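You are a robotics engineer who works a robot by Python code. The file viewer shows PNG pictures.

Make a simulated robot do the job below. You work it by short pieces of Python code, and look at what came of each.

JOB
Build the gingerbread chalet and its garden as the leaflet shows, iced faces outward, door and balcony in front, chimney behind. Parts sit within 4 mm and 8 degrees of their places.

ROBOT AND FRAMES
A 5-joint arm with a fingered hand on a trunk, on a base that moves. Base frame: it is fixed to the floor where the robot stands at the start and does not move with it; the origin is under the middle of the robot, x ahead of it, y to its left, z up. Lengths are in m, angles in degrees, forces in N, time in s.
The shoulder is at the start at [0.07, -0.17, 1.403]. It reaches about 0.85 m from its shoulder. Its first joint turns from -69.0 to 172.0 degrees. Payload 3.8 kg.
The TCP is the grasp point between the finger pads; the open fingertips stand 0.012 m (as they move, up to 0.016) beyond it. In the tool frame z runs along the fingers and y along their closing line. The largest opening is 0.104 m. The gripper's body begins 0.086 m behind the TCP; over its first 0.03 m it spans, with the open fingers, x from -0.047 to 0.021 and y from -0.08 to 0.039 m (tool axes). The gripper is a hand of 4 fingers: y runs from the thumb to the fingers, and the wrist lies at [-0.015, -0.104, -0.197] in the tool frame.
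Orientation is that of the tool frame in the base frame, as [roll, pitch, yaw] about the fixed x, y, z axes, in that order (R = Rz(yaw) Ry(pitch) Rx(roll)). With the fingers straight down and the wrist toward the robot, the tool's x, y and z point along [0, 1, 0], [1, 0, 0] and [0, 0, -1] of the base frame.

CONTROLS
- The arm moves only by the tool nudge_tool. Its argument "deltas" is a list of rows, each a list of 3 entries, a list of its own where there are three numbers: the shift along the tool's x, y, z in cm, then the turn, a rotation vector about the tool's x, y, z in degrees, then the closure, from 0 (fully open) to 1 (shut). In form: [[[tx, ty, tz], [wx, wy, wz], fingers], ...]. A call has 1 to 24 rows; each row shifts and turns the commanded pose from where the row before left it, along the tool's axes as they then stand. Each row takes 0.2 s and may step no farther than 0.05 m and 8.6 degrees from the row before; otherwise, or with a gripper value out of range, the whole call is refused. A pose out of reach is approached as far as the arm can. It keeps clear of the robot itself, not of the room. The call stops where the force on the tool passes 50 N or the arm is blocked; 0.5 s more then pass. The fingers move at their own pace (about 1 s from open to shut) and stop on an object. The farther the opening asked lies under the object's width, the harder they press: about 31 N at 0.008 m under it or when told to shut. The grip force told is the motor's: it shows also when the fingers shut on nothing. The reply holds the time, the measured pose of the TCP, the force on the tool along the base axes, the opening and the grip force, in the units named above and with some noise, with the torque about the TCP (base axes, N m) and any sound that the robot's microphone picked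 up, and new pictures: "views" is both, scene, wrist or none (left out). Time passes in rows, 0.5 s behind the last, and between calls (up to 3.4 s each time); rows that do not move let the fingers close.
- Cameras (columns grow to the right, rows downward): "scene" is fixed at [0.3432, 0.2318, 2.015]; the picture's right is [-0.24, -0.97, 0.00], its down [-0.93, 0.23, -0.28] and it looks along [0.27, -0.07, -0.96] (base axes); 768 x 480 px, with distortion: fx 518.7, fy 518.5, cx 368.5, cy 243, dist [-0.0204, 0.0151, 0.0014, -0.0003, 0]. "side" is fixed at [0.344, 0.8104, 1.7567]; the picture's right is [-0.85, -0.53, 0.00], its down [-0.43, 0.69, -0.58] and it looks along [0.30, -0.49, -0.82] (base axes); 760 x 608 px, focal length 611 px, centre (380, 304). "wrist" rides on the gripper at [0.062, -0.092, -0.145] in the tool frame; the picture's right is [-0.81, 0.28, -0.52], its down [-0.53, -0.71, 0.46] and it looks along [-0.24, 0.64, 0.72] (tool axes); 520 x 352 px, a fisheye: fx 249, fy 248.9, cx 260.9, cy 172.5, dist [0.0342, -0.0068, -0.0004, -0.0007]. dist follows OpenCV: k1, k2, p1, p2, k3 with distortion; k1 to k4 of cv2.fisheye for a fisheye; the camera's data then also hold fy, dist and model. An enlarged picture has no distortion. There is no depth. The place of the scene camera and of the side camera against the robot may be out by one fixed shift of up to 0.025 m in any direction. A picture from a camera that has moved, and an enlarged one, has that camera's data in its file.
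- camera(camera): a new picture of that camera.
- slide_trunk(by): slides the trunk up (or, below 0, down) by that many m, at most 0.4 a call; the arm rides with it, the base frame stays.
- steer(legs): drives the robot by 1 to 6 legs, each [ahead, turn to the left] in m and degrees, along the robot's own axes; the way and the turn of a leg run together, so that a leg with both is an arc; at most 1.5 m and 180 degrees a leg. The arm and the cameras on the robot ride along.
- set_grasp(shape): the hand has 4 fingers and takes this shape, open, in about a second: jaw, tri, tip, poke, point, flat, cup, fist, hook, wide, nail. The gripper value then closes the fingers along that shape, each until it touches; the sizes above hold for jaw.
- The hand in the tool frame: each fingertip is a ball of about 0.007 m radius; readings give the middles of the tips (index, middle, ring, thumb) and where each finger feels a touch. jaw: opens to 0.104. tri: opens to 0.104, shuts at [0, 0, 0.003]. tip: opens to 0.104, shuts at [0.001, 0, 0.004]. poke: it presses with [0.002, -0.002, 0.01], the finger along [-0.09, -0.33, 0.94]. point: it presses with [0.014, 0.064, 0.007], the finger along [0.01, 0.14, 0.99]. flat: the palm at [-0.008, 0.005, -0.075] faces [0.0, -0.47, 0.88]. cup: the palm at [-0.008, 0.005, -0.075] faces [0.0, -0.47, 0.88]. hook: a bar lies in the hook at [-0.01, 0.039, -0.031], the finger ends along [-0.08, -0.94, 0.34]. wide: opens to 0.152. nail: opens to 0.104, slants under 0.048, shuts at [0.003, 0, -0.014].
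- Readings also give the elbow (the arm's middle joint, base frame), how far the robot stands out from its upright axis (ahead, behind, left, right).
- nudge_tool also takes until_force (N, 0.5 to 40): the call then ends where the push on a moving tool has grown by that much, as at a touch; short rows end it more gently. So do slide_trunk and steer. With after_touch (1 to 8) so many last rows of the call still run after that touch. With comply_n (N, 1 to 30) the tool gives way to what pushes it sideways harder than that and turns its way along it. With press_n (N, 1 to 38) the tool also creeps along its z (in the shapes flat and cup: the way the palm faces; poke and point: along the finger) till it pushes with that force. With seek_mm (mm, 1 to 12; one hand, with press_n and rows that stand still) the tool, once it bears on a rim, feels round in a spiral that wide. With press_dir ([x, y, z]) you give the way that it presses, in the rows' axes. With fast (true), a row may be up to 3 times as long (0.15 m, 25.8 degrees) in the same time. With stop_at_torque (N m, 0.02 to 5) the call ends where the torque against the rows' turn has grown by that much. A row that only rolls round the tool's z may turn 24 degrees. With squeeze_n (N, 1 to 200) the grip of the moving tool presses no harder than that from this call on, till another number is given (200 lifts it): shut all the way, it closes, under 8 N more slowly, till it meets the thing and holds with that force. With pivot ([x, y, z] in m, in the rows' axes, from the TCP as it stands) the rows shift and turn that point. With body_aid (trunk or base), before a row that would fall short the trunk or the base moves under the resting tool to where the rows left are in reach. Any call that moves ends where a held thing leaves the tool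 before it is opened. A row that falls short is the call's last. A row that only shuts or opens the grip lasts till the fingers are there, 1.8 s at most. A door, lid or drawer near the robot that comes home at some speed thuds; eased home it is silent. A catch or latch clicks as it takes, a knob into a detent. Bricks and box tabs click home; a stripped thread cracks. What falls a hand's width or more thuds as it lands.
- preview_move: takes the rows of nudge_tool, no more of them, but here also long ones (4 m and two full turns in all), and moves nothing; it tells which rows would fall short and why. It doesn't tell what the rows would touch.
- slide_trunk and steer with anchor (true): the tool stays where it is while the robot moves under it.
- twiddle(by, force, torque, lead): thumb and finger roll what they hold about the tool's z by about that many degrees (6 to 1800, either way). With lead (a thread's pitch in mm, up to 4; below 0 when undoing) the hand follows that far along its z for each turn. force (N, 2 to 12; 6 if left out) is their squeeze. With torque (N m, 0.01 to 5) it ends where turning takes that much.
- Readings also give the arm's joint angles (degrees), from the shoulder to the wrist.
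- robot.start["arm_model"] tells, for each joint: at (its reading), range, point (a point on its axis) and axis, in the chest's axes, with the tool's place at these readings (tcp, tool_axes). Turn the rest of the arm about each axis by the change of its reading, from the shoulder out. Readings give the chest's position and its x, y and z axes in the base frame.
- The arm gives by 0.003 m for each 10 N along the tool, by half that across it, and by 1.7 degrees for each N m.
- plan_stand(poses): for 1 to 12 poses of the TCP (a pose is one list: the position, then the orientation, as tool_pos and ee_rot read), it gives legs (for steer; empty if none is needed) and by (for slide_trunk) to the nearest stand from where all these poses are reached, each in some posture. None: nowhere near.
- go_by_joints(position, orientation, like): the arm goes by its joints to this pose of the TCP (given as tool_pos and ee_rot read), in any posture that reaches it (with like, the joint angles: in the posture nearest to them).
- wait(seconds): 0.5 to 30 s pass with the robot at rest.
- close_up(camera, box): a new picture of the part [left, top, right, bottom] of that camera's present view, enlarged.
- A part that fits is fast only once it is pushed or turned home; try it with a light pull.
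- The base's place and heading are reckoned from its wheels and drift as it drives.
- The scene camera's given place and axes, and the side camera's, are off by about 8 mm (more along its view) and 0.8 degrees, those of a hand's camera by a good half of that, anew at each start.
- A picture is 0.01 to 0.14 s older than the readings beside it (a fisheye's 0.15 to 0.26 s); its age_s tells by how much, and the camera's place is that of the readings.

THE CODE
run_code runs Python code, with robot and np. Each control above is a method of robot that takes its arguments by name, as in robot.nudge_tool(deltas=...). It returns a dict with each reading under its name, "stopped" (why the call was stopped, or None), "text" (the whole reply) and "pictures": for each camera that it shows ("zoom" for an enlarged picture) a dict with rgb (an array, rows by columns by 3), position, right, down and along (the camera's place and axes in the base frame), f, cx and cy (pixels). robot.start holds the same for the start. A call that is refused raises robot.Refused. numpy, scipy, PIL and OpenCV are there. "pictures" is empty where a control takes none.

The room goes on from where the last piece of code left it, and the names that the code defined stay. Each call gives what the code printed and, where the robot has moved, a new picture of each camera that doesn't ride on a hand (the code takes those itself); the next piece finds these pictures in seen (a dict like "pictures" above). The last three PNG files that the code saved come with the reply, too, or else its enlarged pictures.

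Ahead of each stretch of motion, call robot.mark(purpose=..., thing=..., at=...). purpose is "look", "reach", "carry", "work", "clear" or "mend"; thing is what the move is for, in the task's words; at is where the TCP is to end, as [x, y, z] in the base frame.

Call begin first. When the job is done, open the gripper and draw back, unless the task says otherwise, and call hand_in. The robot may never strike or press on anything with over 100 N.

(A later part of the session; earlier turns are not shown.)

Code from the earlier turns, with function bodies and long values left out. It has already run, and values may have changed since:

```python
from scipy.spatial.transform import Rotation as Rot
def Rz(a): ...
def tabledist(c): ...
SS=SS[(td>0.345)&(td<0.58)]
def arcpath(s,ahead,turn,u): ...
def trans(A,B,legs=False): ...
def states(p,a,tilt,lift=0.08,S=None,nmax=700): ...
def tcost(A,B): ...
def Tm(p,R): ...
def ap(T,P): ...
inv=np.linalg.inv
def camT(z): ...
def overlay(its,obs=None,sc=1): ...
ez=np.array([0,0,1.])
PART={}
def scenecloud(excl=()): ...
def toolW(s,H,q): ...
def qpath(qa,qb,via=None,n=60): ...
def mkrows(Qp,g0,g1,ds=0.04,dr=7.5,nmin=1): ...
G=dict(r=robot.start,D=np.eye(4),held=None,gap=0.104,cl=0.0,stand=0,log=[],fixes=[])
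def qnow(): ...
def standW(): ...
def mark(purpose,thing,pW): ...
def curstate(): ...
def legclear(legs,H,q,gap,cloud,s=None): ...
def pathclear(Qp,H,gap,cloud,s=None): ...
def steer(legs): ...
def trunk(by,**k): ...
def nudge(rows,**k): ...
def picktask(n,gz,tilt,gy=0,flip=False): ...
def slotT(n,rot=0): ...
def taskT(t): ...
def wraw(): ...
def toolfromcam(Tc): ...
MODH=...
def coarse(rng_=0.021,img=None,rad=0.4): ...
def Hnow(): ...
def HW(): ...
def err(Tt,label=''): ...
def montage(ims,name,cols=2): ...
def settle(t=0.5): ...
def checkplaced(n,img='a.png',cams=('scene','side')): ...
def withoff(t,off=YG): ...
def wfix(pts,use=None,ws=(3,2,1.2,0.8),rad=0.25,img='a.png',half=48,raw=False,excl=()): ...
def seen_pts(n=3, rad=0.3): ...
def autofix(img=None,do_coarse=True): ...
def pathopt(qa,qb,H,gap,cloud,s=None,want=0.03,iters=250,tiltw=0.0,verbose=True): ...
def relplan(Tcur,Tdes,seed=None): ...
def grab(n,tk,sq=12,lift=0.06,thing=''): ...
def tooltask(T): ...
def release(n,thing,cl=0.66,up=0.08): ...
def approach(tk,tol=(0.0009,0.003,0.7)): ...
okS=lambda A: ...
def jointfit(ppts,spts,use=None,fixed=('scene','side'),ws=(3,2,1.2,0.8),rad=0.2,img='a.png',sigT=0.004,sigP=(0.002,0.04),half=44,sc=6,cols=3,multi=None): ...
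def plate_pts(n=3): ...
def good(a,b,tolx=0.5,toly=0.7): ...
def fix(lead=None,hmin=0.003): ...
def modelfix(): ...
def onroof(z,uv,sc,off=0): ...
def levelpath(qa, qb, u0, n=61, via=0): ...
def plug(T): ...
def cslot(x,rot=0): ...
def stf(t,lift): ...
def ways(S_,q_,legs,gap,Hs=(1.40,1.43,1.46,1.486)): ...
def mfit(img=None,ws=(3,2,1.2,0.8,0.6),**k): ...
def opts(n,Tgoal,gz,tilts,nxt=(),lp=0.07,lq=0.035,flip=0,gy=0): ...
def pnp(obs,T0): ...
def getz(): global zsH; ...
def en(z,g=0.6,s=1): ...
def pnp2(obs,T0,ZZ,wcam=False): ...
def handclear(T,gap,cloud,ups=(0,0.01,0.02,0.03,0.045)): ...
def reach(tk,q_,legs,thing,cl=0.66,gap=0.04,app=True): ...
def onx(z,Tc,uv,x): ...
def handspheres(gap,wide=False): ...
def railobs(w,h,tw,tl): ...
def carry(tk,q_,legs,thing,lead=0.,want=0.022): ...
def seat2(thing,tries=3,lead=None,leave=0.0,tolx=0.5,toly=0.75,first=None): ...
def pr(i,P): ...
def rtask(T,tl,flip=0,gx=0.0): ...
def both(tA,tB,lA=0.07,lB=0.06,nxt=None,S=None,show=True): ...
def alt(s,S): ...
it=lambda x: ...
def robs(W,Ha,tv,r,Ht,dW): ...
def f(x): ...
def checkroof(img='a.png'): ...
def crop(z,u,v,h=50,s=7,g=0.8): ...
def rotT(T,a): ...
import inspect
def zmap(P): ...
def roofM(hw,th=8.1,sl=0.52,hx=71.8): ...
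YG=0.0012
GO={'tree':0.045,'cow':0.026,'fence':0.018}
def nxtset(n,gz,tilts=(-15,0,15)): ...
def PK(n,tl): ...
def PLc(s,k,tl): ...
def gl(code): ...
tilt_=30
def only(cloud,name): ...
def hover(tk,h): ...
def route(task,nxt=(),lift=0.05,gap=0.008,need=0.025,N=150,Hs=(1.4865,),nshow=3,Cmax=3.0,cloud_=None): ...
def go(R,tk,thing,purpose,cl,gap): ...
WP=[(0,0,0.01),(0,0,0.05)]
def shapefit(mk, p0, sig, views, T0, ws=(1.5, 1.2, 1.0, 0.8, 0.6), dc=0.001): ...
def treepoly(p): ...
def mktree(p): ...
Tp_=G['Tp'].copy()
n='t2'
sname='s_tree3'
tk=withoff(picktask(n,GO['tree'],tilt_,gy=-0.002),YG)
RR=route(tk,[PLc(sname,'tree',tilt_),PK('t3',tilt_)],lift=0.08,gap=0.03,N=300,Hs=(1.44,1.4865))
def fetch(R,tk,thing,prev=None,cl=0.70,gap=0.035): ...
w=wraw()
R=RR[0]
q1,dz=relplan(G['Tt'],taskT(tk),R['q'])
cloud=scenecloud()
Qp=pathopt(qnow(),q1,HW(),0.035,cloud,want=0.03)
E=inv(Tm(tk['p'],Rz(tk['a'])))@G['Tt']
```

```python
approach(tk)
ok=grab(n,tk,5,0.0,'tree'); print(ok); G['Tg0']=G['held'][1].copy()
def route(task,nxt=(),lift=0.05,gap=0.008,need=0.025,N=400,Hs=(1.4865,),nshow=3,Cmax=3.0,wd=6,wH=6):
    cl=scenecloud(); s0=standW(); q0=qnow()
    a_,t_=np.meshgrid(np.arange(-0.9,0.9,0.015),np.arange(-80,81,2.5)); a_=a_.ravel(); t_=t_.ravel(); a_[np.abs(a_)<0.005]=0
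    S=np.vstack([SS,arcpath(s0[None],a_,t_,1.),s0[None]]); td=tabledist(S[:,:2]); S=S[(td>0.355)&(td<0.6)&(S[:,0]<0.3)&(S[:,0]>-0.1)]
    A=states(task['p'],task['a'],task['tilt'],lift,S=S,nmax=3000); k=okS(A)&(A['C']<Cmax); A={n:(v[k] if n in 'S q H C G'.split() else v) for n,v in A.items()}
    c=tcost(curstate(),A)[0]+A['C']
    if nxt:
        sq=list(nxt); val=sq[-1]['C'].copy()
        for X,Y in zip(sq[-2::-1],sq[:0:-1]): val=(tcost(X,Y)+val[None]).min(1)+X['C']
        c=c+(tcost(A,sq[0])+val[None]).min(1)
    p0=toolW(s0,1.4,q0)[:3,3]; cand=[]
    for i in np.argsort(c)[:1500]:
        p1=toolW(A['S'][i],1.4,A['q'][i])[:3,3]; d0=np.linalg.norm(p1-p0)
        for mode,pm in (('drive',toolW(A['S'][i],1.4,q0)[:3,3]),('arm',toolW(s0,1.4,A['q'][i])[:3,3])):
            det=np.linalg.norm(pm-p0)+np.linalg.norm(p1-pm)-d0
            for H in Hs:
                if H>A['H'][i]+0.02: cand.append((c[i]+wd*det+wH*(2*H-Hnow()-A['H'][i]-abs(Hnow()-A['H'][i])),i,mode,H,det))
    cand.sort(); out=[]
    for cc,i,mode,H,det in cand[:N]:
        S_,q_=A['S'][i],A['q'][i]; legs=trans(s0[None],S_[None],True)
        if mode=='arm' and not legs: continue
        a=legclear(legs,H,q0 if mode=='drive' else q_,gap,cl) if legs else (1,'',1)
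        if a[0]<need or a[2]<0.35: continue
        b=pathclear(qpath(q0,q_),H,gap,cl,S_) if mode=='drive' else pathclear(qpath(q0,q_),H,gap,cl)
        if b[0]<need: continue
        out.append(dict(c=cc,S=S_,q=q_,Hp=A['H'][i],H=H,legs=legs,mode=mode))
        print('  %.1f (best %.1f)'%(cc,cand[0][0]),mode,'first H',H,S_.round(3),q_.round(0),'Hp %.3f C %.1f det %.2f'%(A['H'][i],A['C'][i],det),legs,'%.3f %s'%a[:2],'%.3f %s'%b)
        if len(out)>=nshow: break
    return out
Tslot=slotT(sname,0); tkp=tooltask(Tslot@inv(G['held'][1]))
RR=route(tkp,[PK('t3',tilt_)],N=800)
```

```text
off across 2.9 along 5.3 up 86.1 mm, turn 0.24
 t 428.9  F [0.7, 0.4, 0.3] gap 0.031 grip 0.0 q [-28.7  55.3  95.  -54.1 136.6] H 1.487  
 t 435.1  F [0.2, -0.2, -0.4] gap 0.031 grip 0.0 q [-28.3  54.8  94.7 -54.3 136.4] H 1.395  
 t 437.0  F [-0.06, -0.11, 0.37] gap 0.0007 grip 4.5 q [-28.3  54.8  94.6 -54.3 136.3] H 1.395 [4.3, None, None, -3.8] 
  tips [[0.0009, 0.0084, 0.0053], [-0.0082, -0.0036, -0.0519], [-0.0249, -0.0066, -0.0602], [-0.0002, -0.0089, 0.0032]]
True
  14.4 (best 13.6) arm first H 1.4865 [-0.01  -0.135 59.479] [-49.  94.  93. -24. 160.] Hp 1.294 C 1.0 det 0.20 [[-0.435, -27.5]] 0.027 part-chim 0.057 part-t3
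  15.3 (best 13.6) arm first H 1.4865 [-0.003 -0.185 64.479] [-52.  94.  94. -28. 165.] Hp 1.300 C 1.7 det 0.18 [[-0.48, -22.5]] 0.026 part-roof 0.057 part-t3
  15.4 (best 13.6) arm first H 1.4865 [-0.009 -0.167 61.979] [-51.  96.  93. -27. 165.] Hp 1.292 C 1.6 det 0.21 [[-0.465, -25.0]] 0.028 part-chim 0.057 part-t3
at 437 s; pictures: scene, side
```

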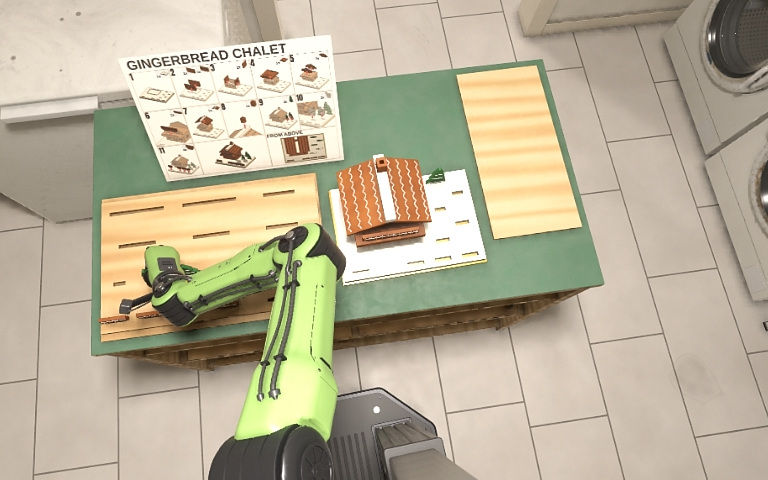

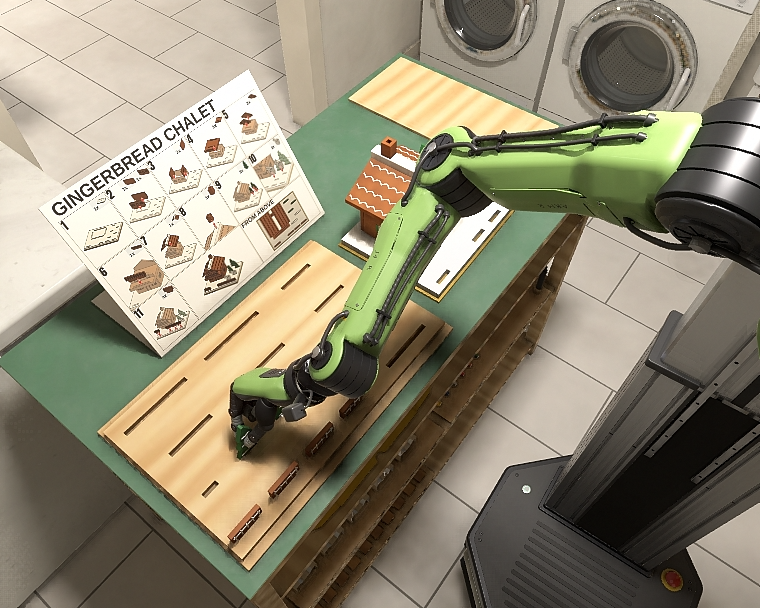

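```python
R=RR[0]; go(R,tkp,'tree','carry',1.0,0.008); settle()
coarse(); USE=None
jointfit(WP,seen_pts(3),ws=(4,3,2,1.2,0.8),img='a.png',rad=0.35,sigP=(0.002,0.08)); err(Tslot); print(G['r']['fingertips'])
```

```text
t 438.6  F [0.3, -0.4, 0.3] gap 0.0001 grip 5.3 q [-28.6  55.2  95.1 -54.5 136.8] H 1.486 [3.9, None, None, -4.5] 
(np.float64(0.06), 'part-t3')
 t 440.3  F [0.4, -0.1, -0.5] gap 0.0001 grip 4.4 q [-49.3  93.4  92.9 -24.3 159.4] H 1.486 [4.1, None, None, -4.1] 
(np.float64(0.027), 'part-chim', 0.394)
 t 443.0  F [-0.4, 1.2, -0.1] gap 0.0 grip 5.3 q [-49.2  93.4  93.  -24.5 159.4] H 1.486 [3.3, None, None, -3.9] 
 stand [-0.0053 -0.1243 59.4273]
 t 443.6  F [-0.24, 0.21, -0.43] gap 0.0 grip 5.4 q [-49.2  93.4  93.  -24.5 159.4] H 1.486 [3.3, None, None, -4.2] 
  coarse -3.0 -5.0 0.0 score 20.9 next 16.1 n 657
  edges wrH:249 0.15 scH:125 0.14 siH:158 0.17 wr:1051 0.07
  inl 0.62 dtool [1.  0.9 0.2] dgrip [ 1.7  0.4 -3.4] [0.1 0.7 7. ] sd [0.08 0.09 0.14] [0.1  0.08 0.25]
  in tool p [-18.2   0.5  36.2] mm rpy [150.34  -4.07  84.22]
  ERR  p [  2.9   5.2 189.9] mm rpy [0.15 0.48 7.1 ] | tab ends [  1.3   17.17 176.69] [  4.27  -6.64 176.63]
[[0.0027, 0.007, 0.0046], [-0.0085, -0.0034, -0.0574], [-0.025, -0.0044, -0.064], [0.0003, -0.0094, 0.0044]]
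at 444 s; pictures: scene, side, a.png
```

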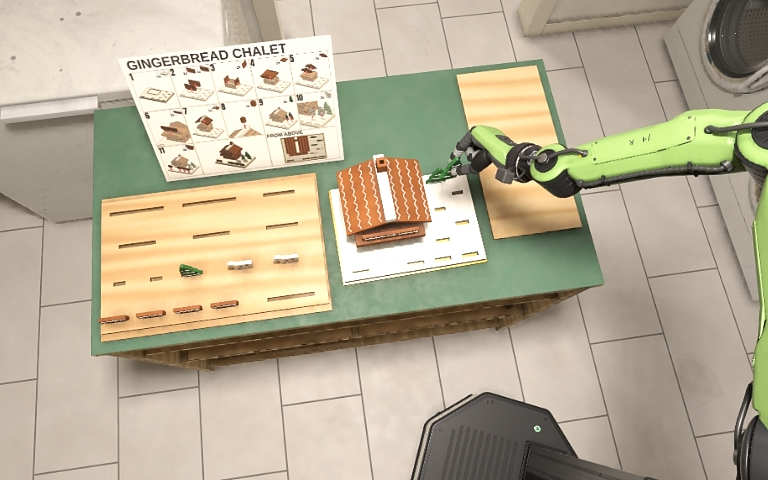

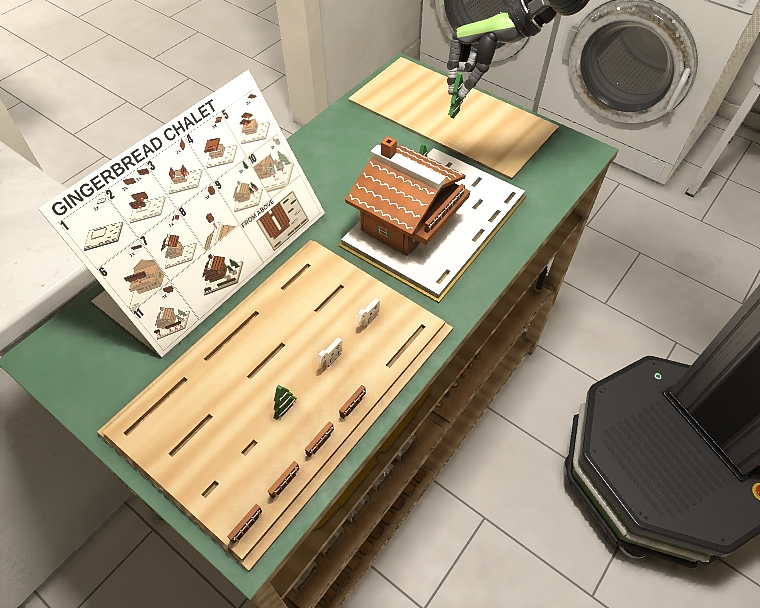

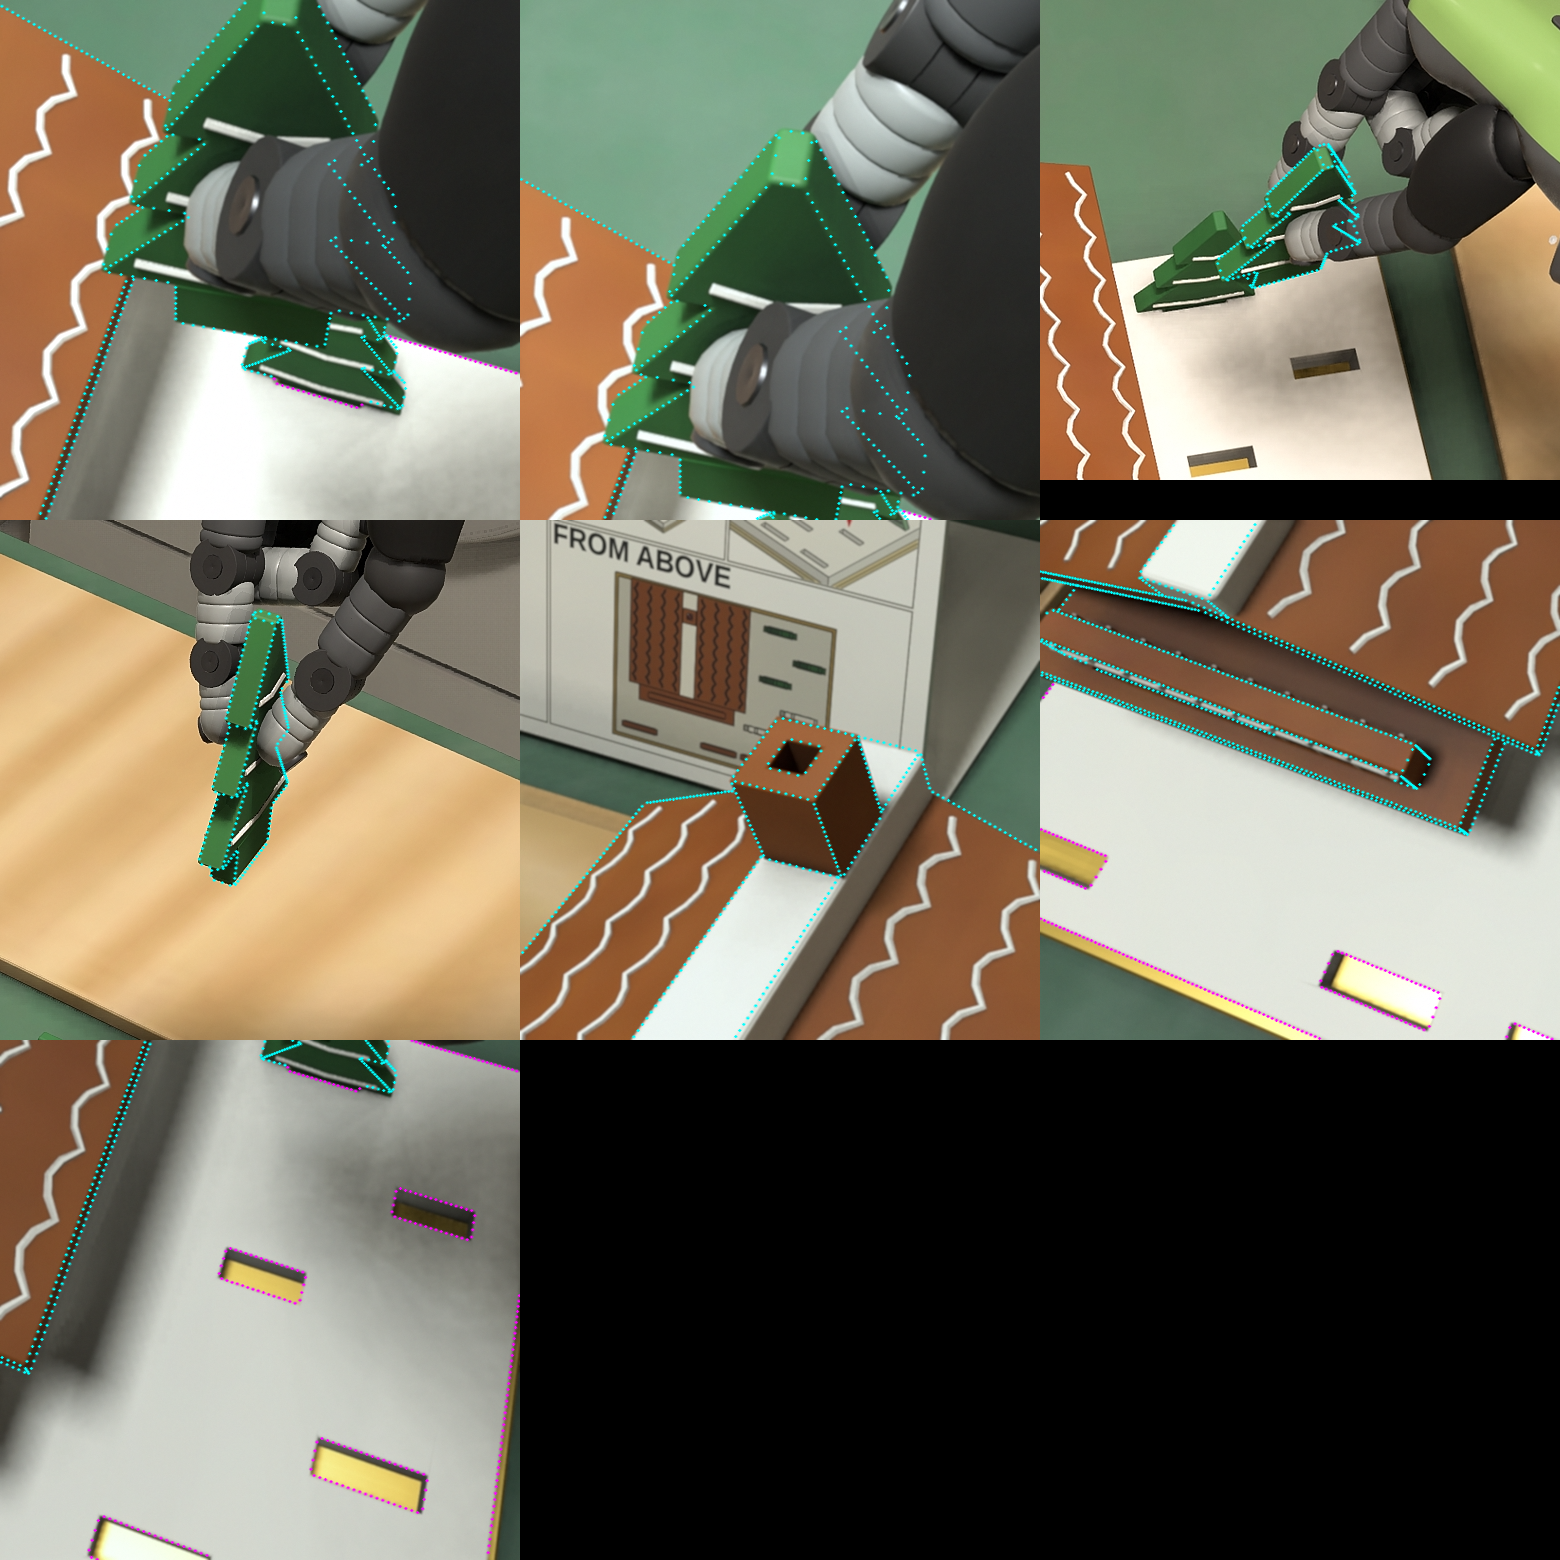

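```python
def bringdown(thing,above=0.005):
    G['Tg0']=G['held'][1].copy(); Td_=Tslot@inv(G['held'][1]); q1,dz=relplan(G['Tt'],Td_); M=G['held'][0]
    hc_=handclear(Td_,0.01,scenecloud(),ups=np.arange(0,min(0.2,-dz),0.005)); print('  q1',q1.round(1),'dz',round(dz,4),hc_); assert hc_[0]>1.0 and dz<-(M.tl/1000+above)
    mark('carry',thing,Td_[:3,3]); nudge(mkrows(qpath(qnow(),q1,n=12),1,G['cl'],nmin=3))
    trunk(dz+M.tl/1000+above); settle()
    jointfit(WP,plate_pts(3),use=('plate',),ws=(4,3,2,1.2,0.8,0.6),img='a.png',rad=0.3,sigP=(0.002,0.08)); G['Tg0']=G['held'][1].copy(); return err(Tslot)
E,a,b=bringdown('tree',0.006)
```

```text
q1 [-53.8  97.6  96.6 -33.3 169.7] dz -0.1871 (np.float64(34.6), np.int64(36), np.str_('roof'))
 t 444.5  F [-1.6, 0.8, -0.9] gap 0.0 grip 4.8 q [-53.2  96.9  96.6 -33.  168.7] H 1.486 [4.1, None, None, -3.6] 
 t 446.9  F [0.2, 0.3, 0.0] gap 0.0006 grip 4.8 q [-53.7  97.5  96.6 -33.2 169.6] H 1.318 [3.9, None, None, -4.4] 
 t 447.5  F [0.27, 0.3, 0.12] gap 0.0006 grip 4.9 q [-53.7  97.5  96.6 -33.2 169.6] H 1.318 [3.2, None, None, -4.0] 
  edges wrH:226 0.11 scH:114 0.14 siH:64 0.07 wr:478 0.05
  inl 0.70 dtool [ 0.8  1.3 -1.3] dgrip [-1.9 -0.1  2.8] [ 0.3  0.5 -2.9] sd [0.12 0.1  0.2 ] [0.12 0.1  0.34]
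  in tool p [-17.   -1.3  33.5] mm rpy [150.44  -3.02  86.99]
  ERR  p [-1.5  1.9 22.2] mm rpy [ 0.23  0.62 -2.72] | tab ends [-1.04 13.97  9.05] [ -2.18 -10.     8.95]
at 447 s; pictures: scene, side, a.png
```

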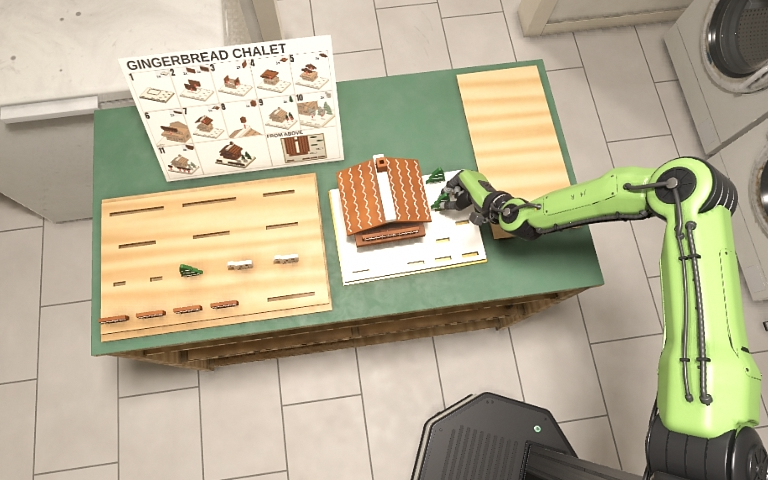

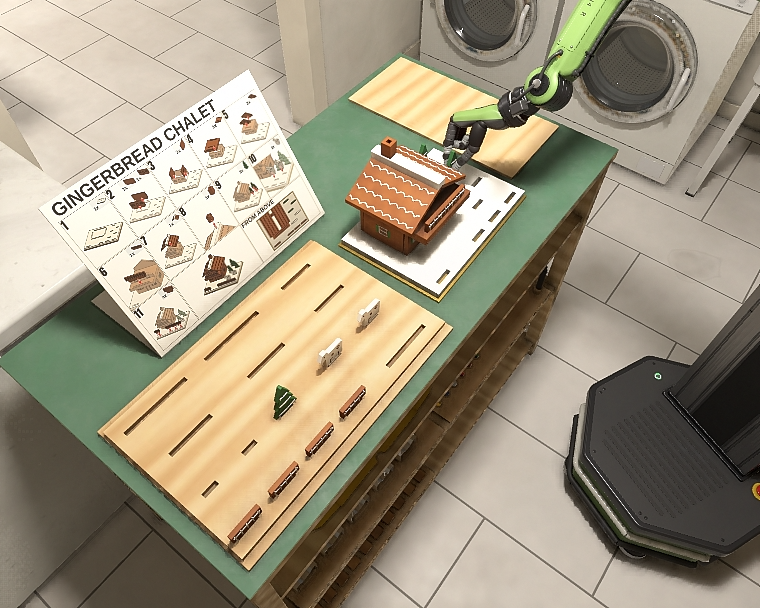

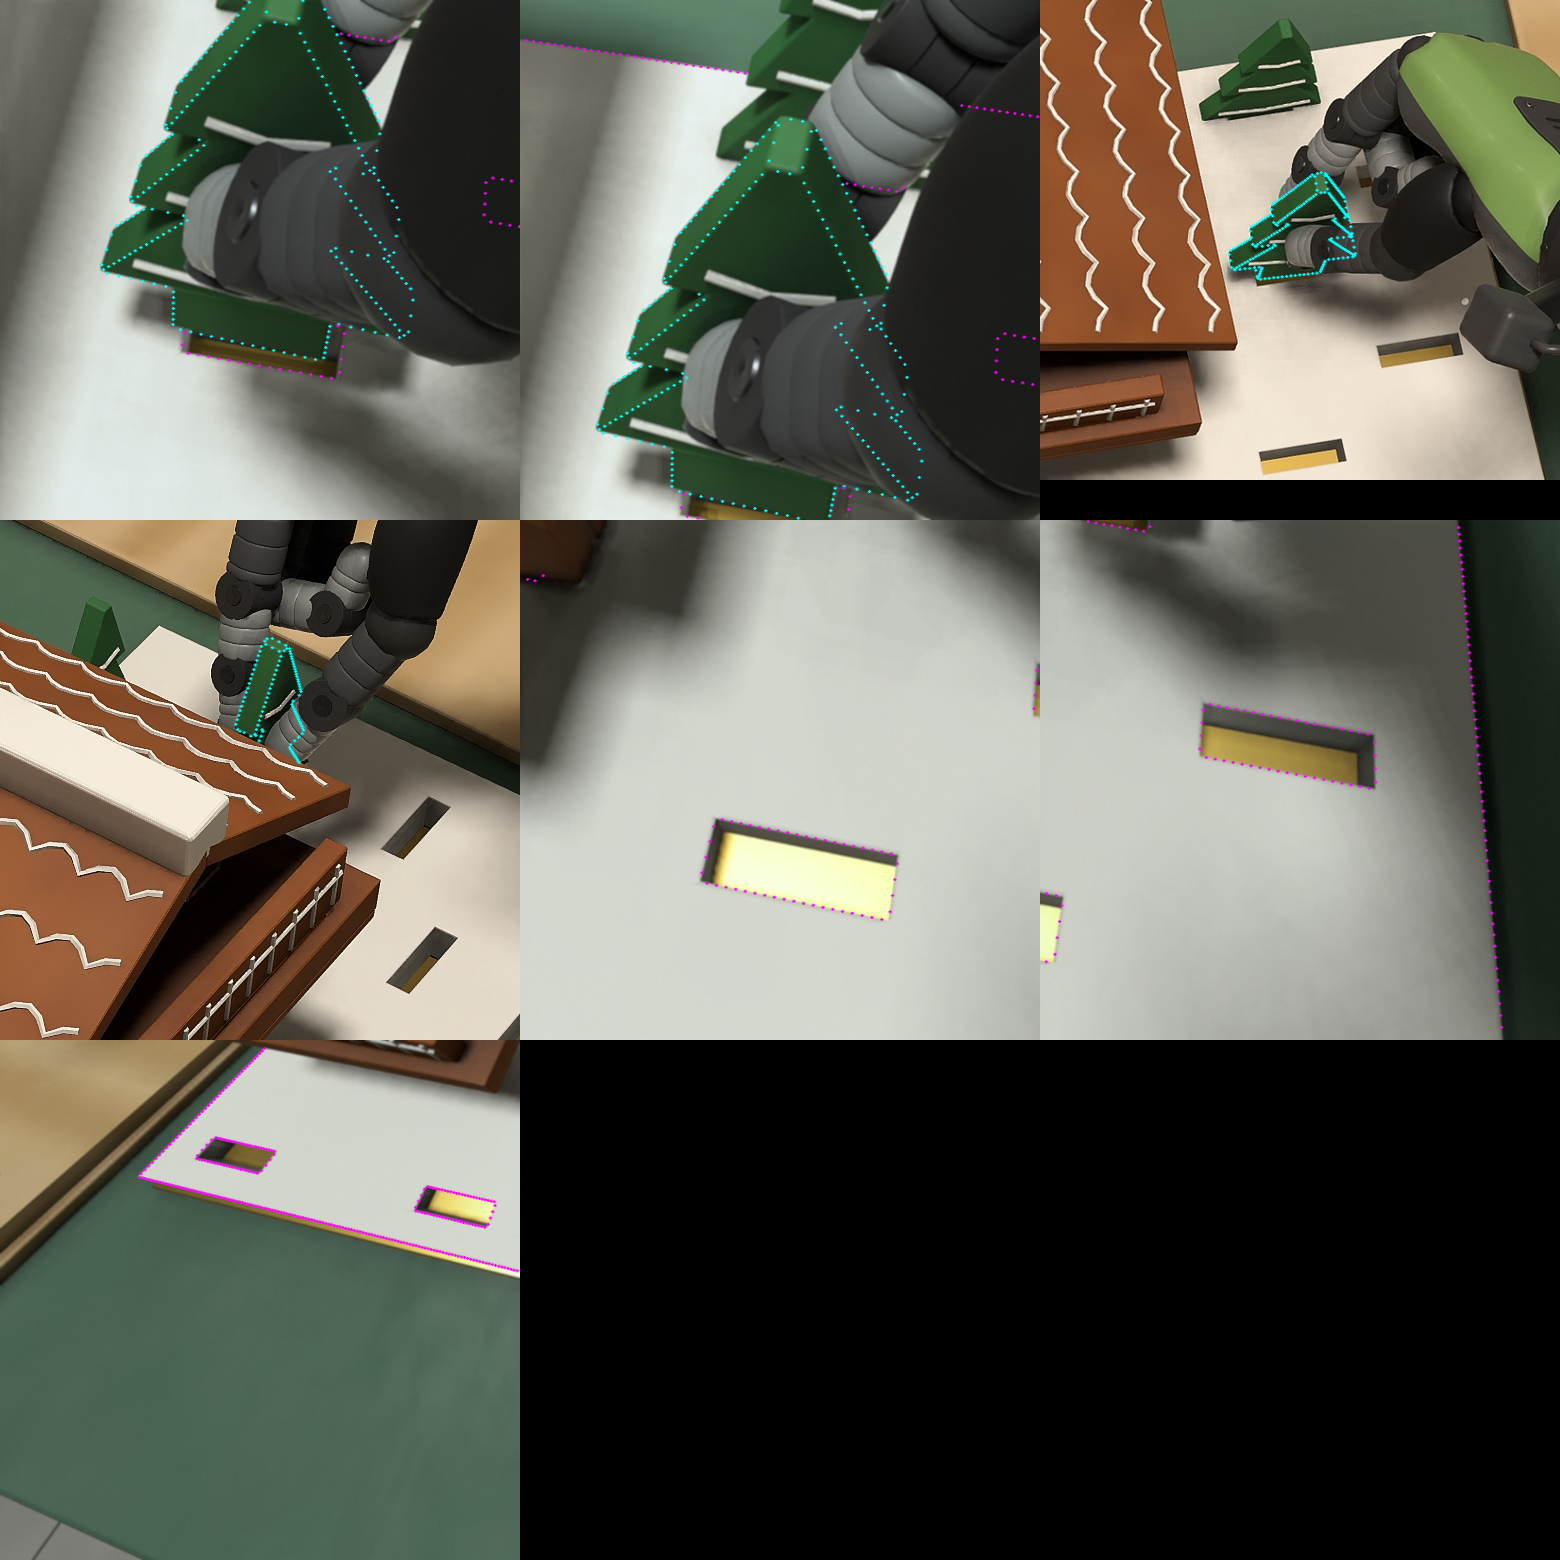

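```python
def seat3(thing,tries=3,first=None,tolx=0.75,toly=0.8,force=2.5):
    for k in range(tries+1):
        E,a,b=first if (k==0 and first is not None) else mfit()
        if G['inl']<0.5: print('poor fit'); return False
        G['Tg0']=G['held'][1].copy(); e=Rot.from_matrix(E[:3,:3]).as_euler('xyz',degrees=True)
        if good(a,b,tolx,toly) and abs(e[1])<3.5:
            mark('carry',thing,G['Tt'][:3,3]-E[2,3]*ez); H0=Hnow(); r=trunk(-(E[2,3]+0.0005),until_force=force); print('  sank %.1f of %.1f'%((H0-Hnow())*1000,E[2,3]*1000))
            E,a,b=mfit(multi=False); return E[2,3]<0.0025
        if k==tries: return False
        fix(None); settle()
USE=('plate',); SP=[]
ok=seat3('tree',3,(E,a,b)); print(ok)
montage(overlay(G['its'])[:4],'a.png')
```

```text
t 448.3  F [0.2, -0.3, -0.1] gap 0.0006 grip 5.4 q [-51.4  94.7  95.1 -29.8 164.2] H 1.318 [3.7, None, None, -4.1] 
 t 448.8  F [0.01, 0.2, 0.16] gap 0.0006 grip 5.4 q [-51.3  94.6  95.1 -29.8 164.1] H 1.318 [4.2, None, None, -3.6] 
  edges wrH:219 0.10 scH:115 0.11 siH:67 0.10 wr:482 0.06
  inl 0.68 dtool [0.6 1.3 0. ] dgrip [ 0.3 -0.  -0.1] [-0.  -0.1  0.3] sd [0.15 0.1  0.2 ] [0.12 0.13 0.39]
  in tool p [-17.1  -1.1  33.6] mm rpy [150.43  -3.07  86.63]
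  ERR  p [ 0.1  0.  21. ] mm rpy [0.07 0.61 0.27] | tab ends [-0.07 12.03  7.84] [  0.04 -11.97   7.81]
 t 450.6  F [-0.3, 0.9, 0.5] gap 0.0007 grip 4.8 q [-50.9  94.2  95.2 -29.8 163.6] H 1.297 [3.3, None, None, -4.5] 
  sank 21.0 of 21.0
  edges wrH:198 0.08 scH:106 0.10 siH:40 0.06 wr:151 0.04
  inl 0.71 dtool [-0.5 -1.4 -0.6] dgrip [-0.2  0.1  0.1] [0.1 0.1 0.5] sd [0.23 0.12 0.23] [0.17 0.2  0.54]
  in tool p [-17.   -1.3  33.6] mm rpy [150.53  -3.41  86.2 ]
  ERR  p [-0.   0.2  0.4] mm rpy [0.24 0.48 0.85] | tab ends [ -0.33  12.26 -12.78] [  0.03 -11.74 -12.88]
True
at 451 s; pictures: scene, side, z.png, a.png
```

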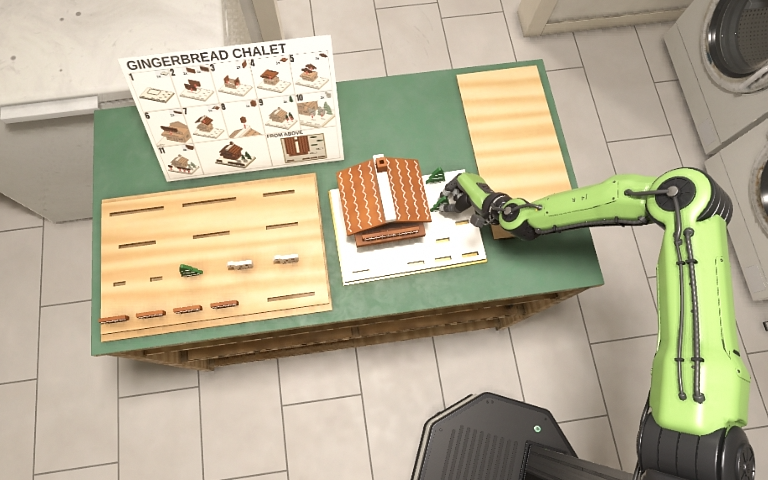

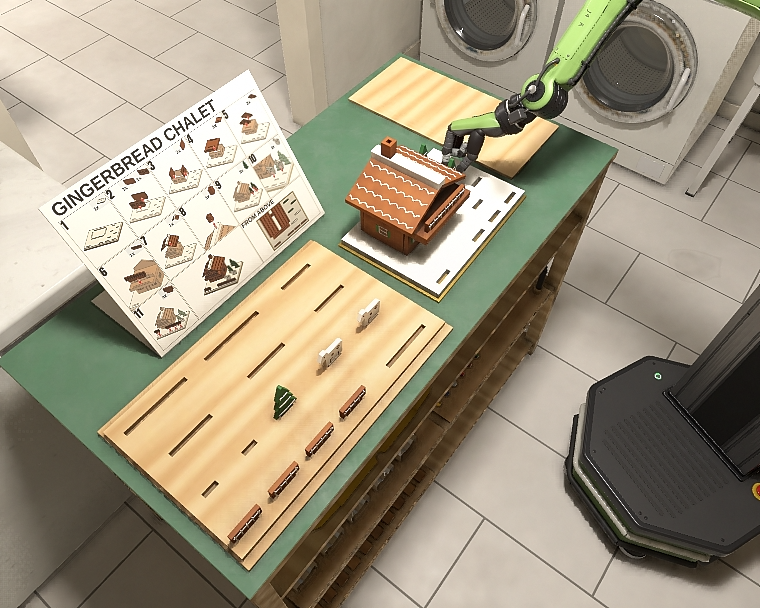

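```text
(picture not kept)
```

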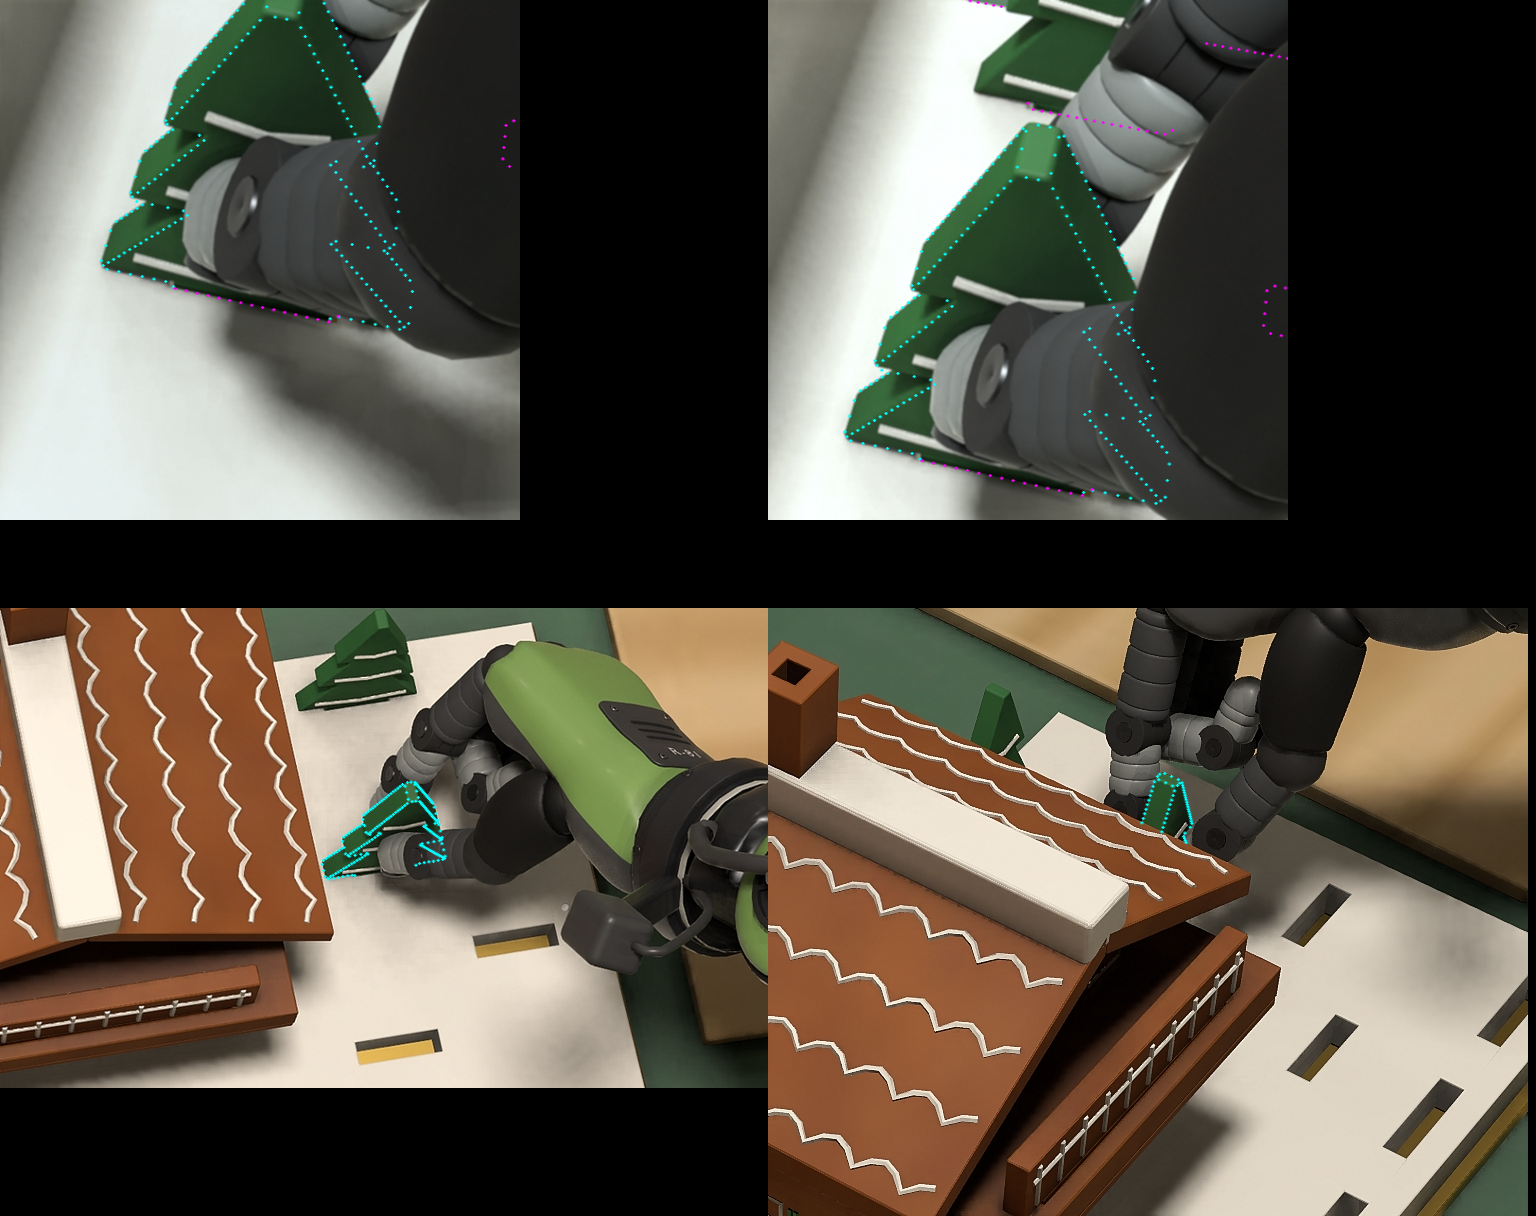

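```python
Tp_=G['Tp'].copy(); TgN=G['held'][1].copy()
release('t2','tree',cl=0.72,up=0.19); PART['t2']['T']=Tp_
n='t3'; sname='s_tree2'
tk=withoff(picktask(n,GO['tree'],tilt_,gy=-0.002),YG)
RR=route(tk,[PLc(sname,'tree',tilt_),PK('cow1',tilt_)],lift=0.08,gap=0.03,N=400,Hs=(1.46,1.4865))
```

```text
t 452.0  F [0.05, -0.23, 0.4] gap 0.0327 grip 0.0 q [-50.9  94.1  95.2 -29.8 163.5] H 1.297  
  20.1 (best 19.7) drive first H 1.4865 [ 0.097  0.193 84.66 ] [-22.  51.  91. -53. 128.] Hp 1.403 C 1.4 det 0.15 [[0.345, 25.0]] 0.042 hand-chim 0.046 hand-t3
  20.1 (best 19.7) drive first H 1.4865 [ 0.102  0.208 84.66 ] [-26.  54.  95. -54. 133.] Hp 1.395 C 1.3 det 0.16 [[0.36, 25.0]] 0.042 hand-chim 0.053 hand-t3
  20.3 (best 19.7) drive first H 1.4865 [ 0.109  0.206 82.16 ] [-22.  51.  97. -57. 127.] Hp 1.387 C 1.6 det 0.12 [[0.36, 22.5]] 0.042 hand-chim 0.060 hand-t3
at 452 s; pictures: scene, side
```

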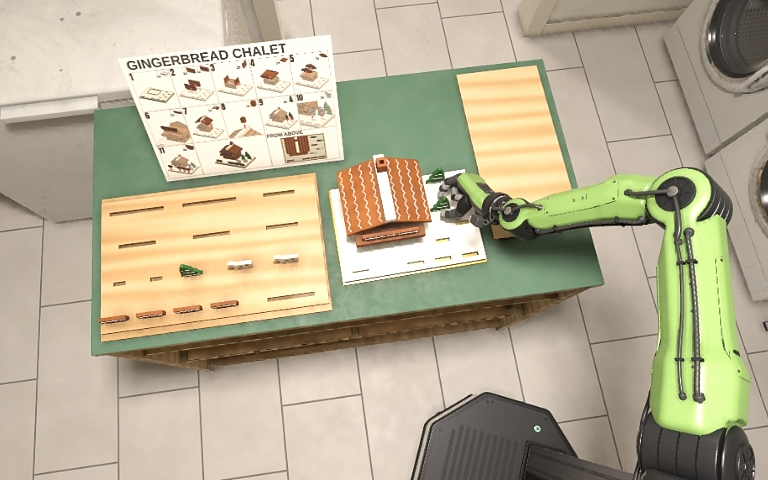

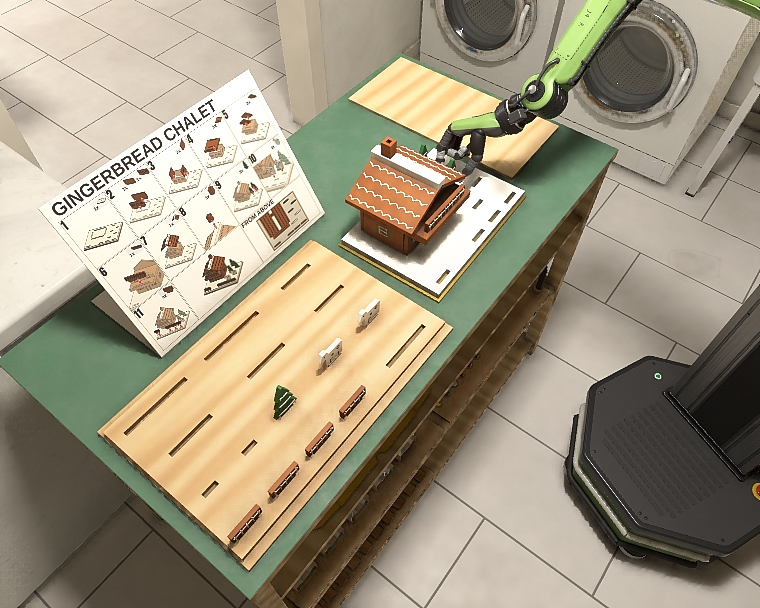

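```python
def tryfix():
    D0=G['D'].copy()
    try: autofix(); return True
    except Exception as e:
        G['D']=D0; G['mask']=None; G['Tt']=toolfromcam(G['D']@camT(wraw())); print('  no fix, odometry'); return False
def fetch(R,tk,thing,prev=None,cl=0.70,gap=0.035):
    if abs(R['H']-Hnow())>0.003: trunk(R['H']-Hnow())
    if prev: checkplaced(prev,'b.png')
    mark('reach',thing,tk['p'])
    if R['mode']=='arm':
        go(R,tk,thing,'reach',cl,gap); settle(); autofix()
    else:
        fx=True
        if R['legs']: steer(R['legs']); fx=tryfix()
        else: autofix(None,False)
        q1,dz=relplan(G['Tt'],taskT(tk),R['q']); cloud=scenecloud()
        Qp=pathopt(qnow(),q1,HW(),gap,cloud,want=0.022); assert pathclear(Qp,HW(),gap,cloud)[0]>0.015
        r=nudge(mkrows(Qp,G['cl'],cl)); assert not r['stopped']; settle(); autofix()
    autofix('a.png',False); E=inv(Tm(tk['p'],Rz(tk['a'])))@G['Tt']; print('  off',(E[:3,3]*1000).round(1))
fetch(RR[1],tk,'tree','t2')
```

```text
t 454.5  F [0.1, 0.8, -0.2] gap 0.0331 grip 0.0 q [-50.7  93.8  95.3 -30.  163.1] H 1.486  
  edges sc:126 0.08 si:41 0.11
  PLACED t2 p [0.4 0.1 0.7] mm rpy [-0.08 -0.57  1.48] sd [0.21 0.21 0.37] [0.25 0.22 0.51]
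 t 456.9  F [0.3, -0.8, 0.0] gap 0.0331 grip 0.1 q [-50.8  94.   95.3 -30.  163.3] H 1.487  
 stand [ 0.1002  0.2039 84.6313]
  coarse 0.0 3.0 0.0 score 20.0 next 14.8 n 123
  wfix n 96 med 0.04 x [ 0.6  0.4 -1.3] [-0.03 -0.02  0.09] sd [0.6  0.77 1.26]
  path via [0. 0. 0. 0. 0. 0. 0. 0. 0. 0.] pen 0.000 (np.float64(0.051), 'hand-t3')
 t 458.6  F [0.5, 0.3, -0.3] gap 0.0329 grip 0.1 q [-26.7  53.8  94.6 -53.3 132.7] H 1.487  
 t 459.1  F [-0.32, 0.11, -0.05] gap 0.0329 grip 0.1 q [-26.9  53.9  94.6 -53.2 132.9] H 1.487  
  coarse -1.0 -3.3 0.0 score 20.2 next 16.3 n 163
  wfix n 120 med 0.04 x [-0.2 -0.   1.9] [ 0.05 -0.01  0.04] sd [0.35 0.48 1.06]
  wfix n 120 med 0.04 x [-0.1 -0.1  0.6] [ 0.03 -0.03 -0.  ] sd [0.35 0.47 1.05]
  off [ 0.1 -2.2 89.9]
at 459 s; pictures: scene, side, b.png, a.png
```

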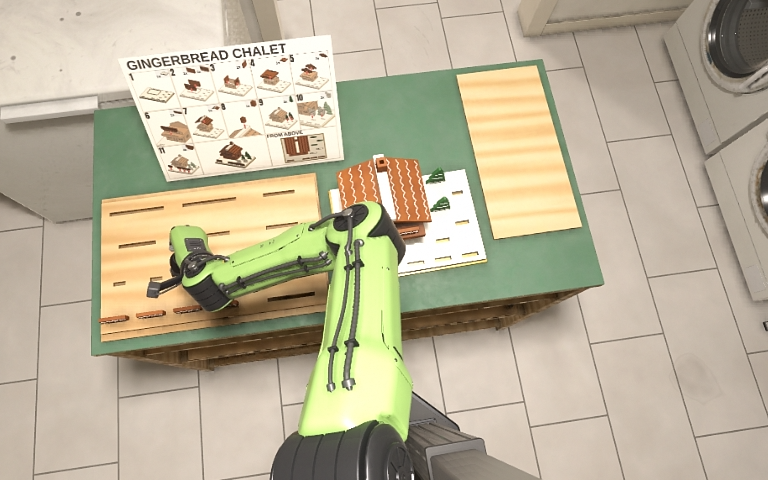

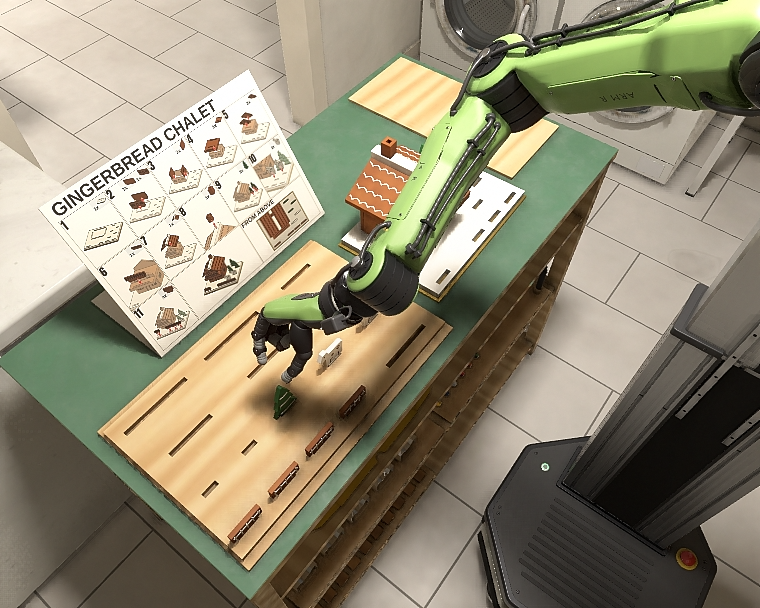

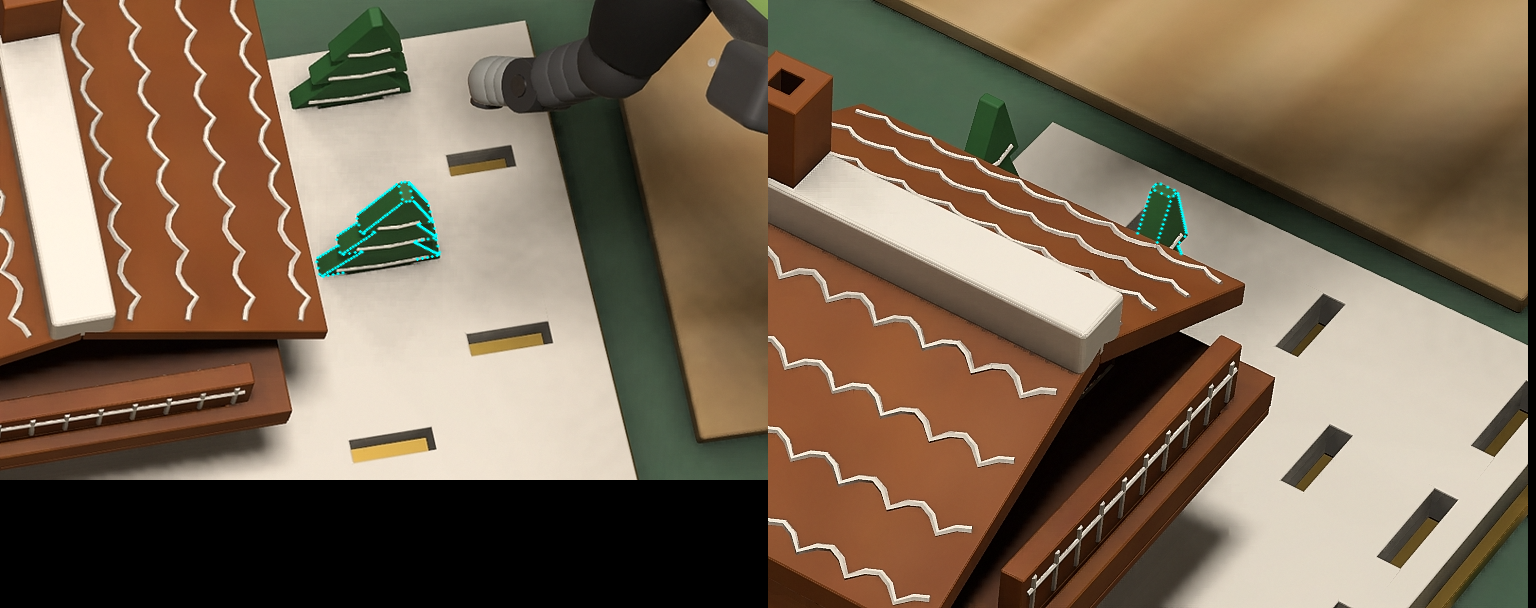

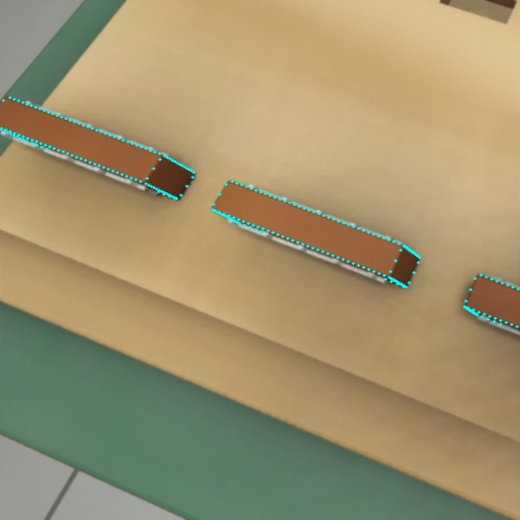

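```python
def targetfix(n,tk,img='a.png'):
    c=ap(PART[n]['T'],[0,0,0.015]); wfix([c]+[p for p in seen_pts(3) if np.linalg.norm(p-c)>0.03][:2],img=img)
    E=inv(Tm(tk['p'],Rz(tk['a'])))@G['Tt']; print('  off',(E[:3,3]*1000).round(1)); return E
def grab2(n,tk,sq=5,slow=0.012):
    dz=tk['p'][2]-G['Tt'][2,3]
    r=trunk(dz)
    if r['stopped']: return False
    nudge([[[0,0,0],[0,0,0],1.0]],squeeze_n=sq); print('  tips',G['r']['fingertips'])
    Tt=Tm(G['Tt'][:3,3]+dz*ez,G['Tt'][:3,:3]); p=PART[n]
    G['held']=(MODH.get(p['kind'],p['M']),inv(Tt)@p['T']); p['where']='hand'; G['Tt']=Tt; G['Tg0']=G['held'][1].copy()
    t=G['r'].get('touch')
    if not t or t[3] is None or t[0] is None: print('NO GRIP'); return False
    return True
E=targetfix(n,tk)
```

```text
wfix n 163 med 0.05 x [ 0.   0.2 -0.5] [ 0.02 -0.05 -0.  ] sd [0.32 0.31 0.37]
  off [ 0.1 -2.  89.5]
at 459 s; pictures: a.png
```

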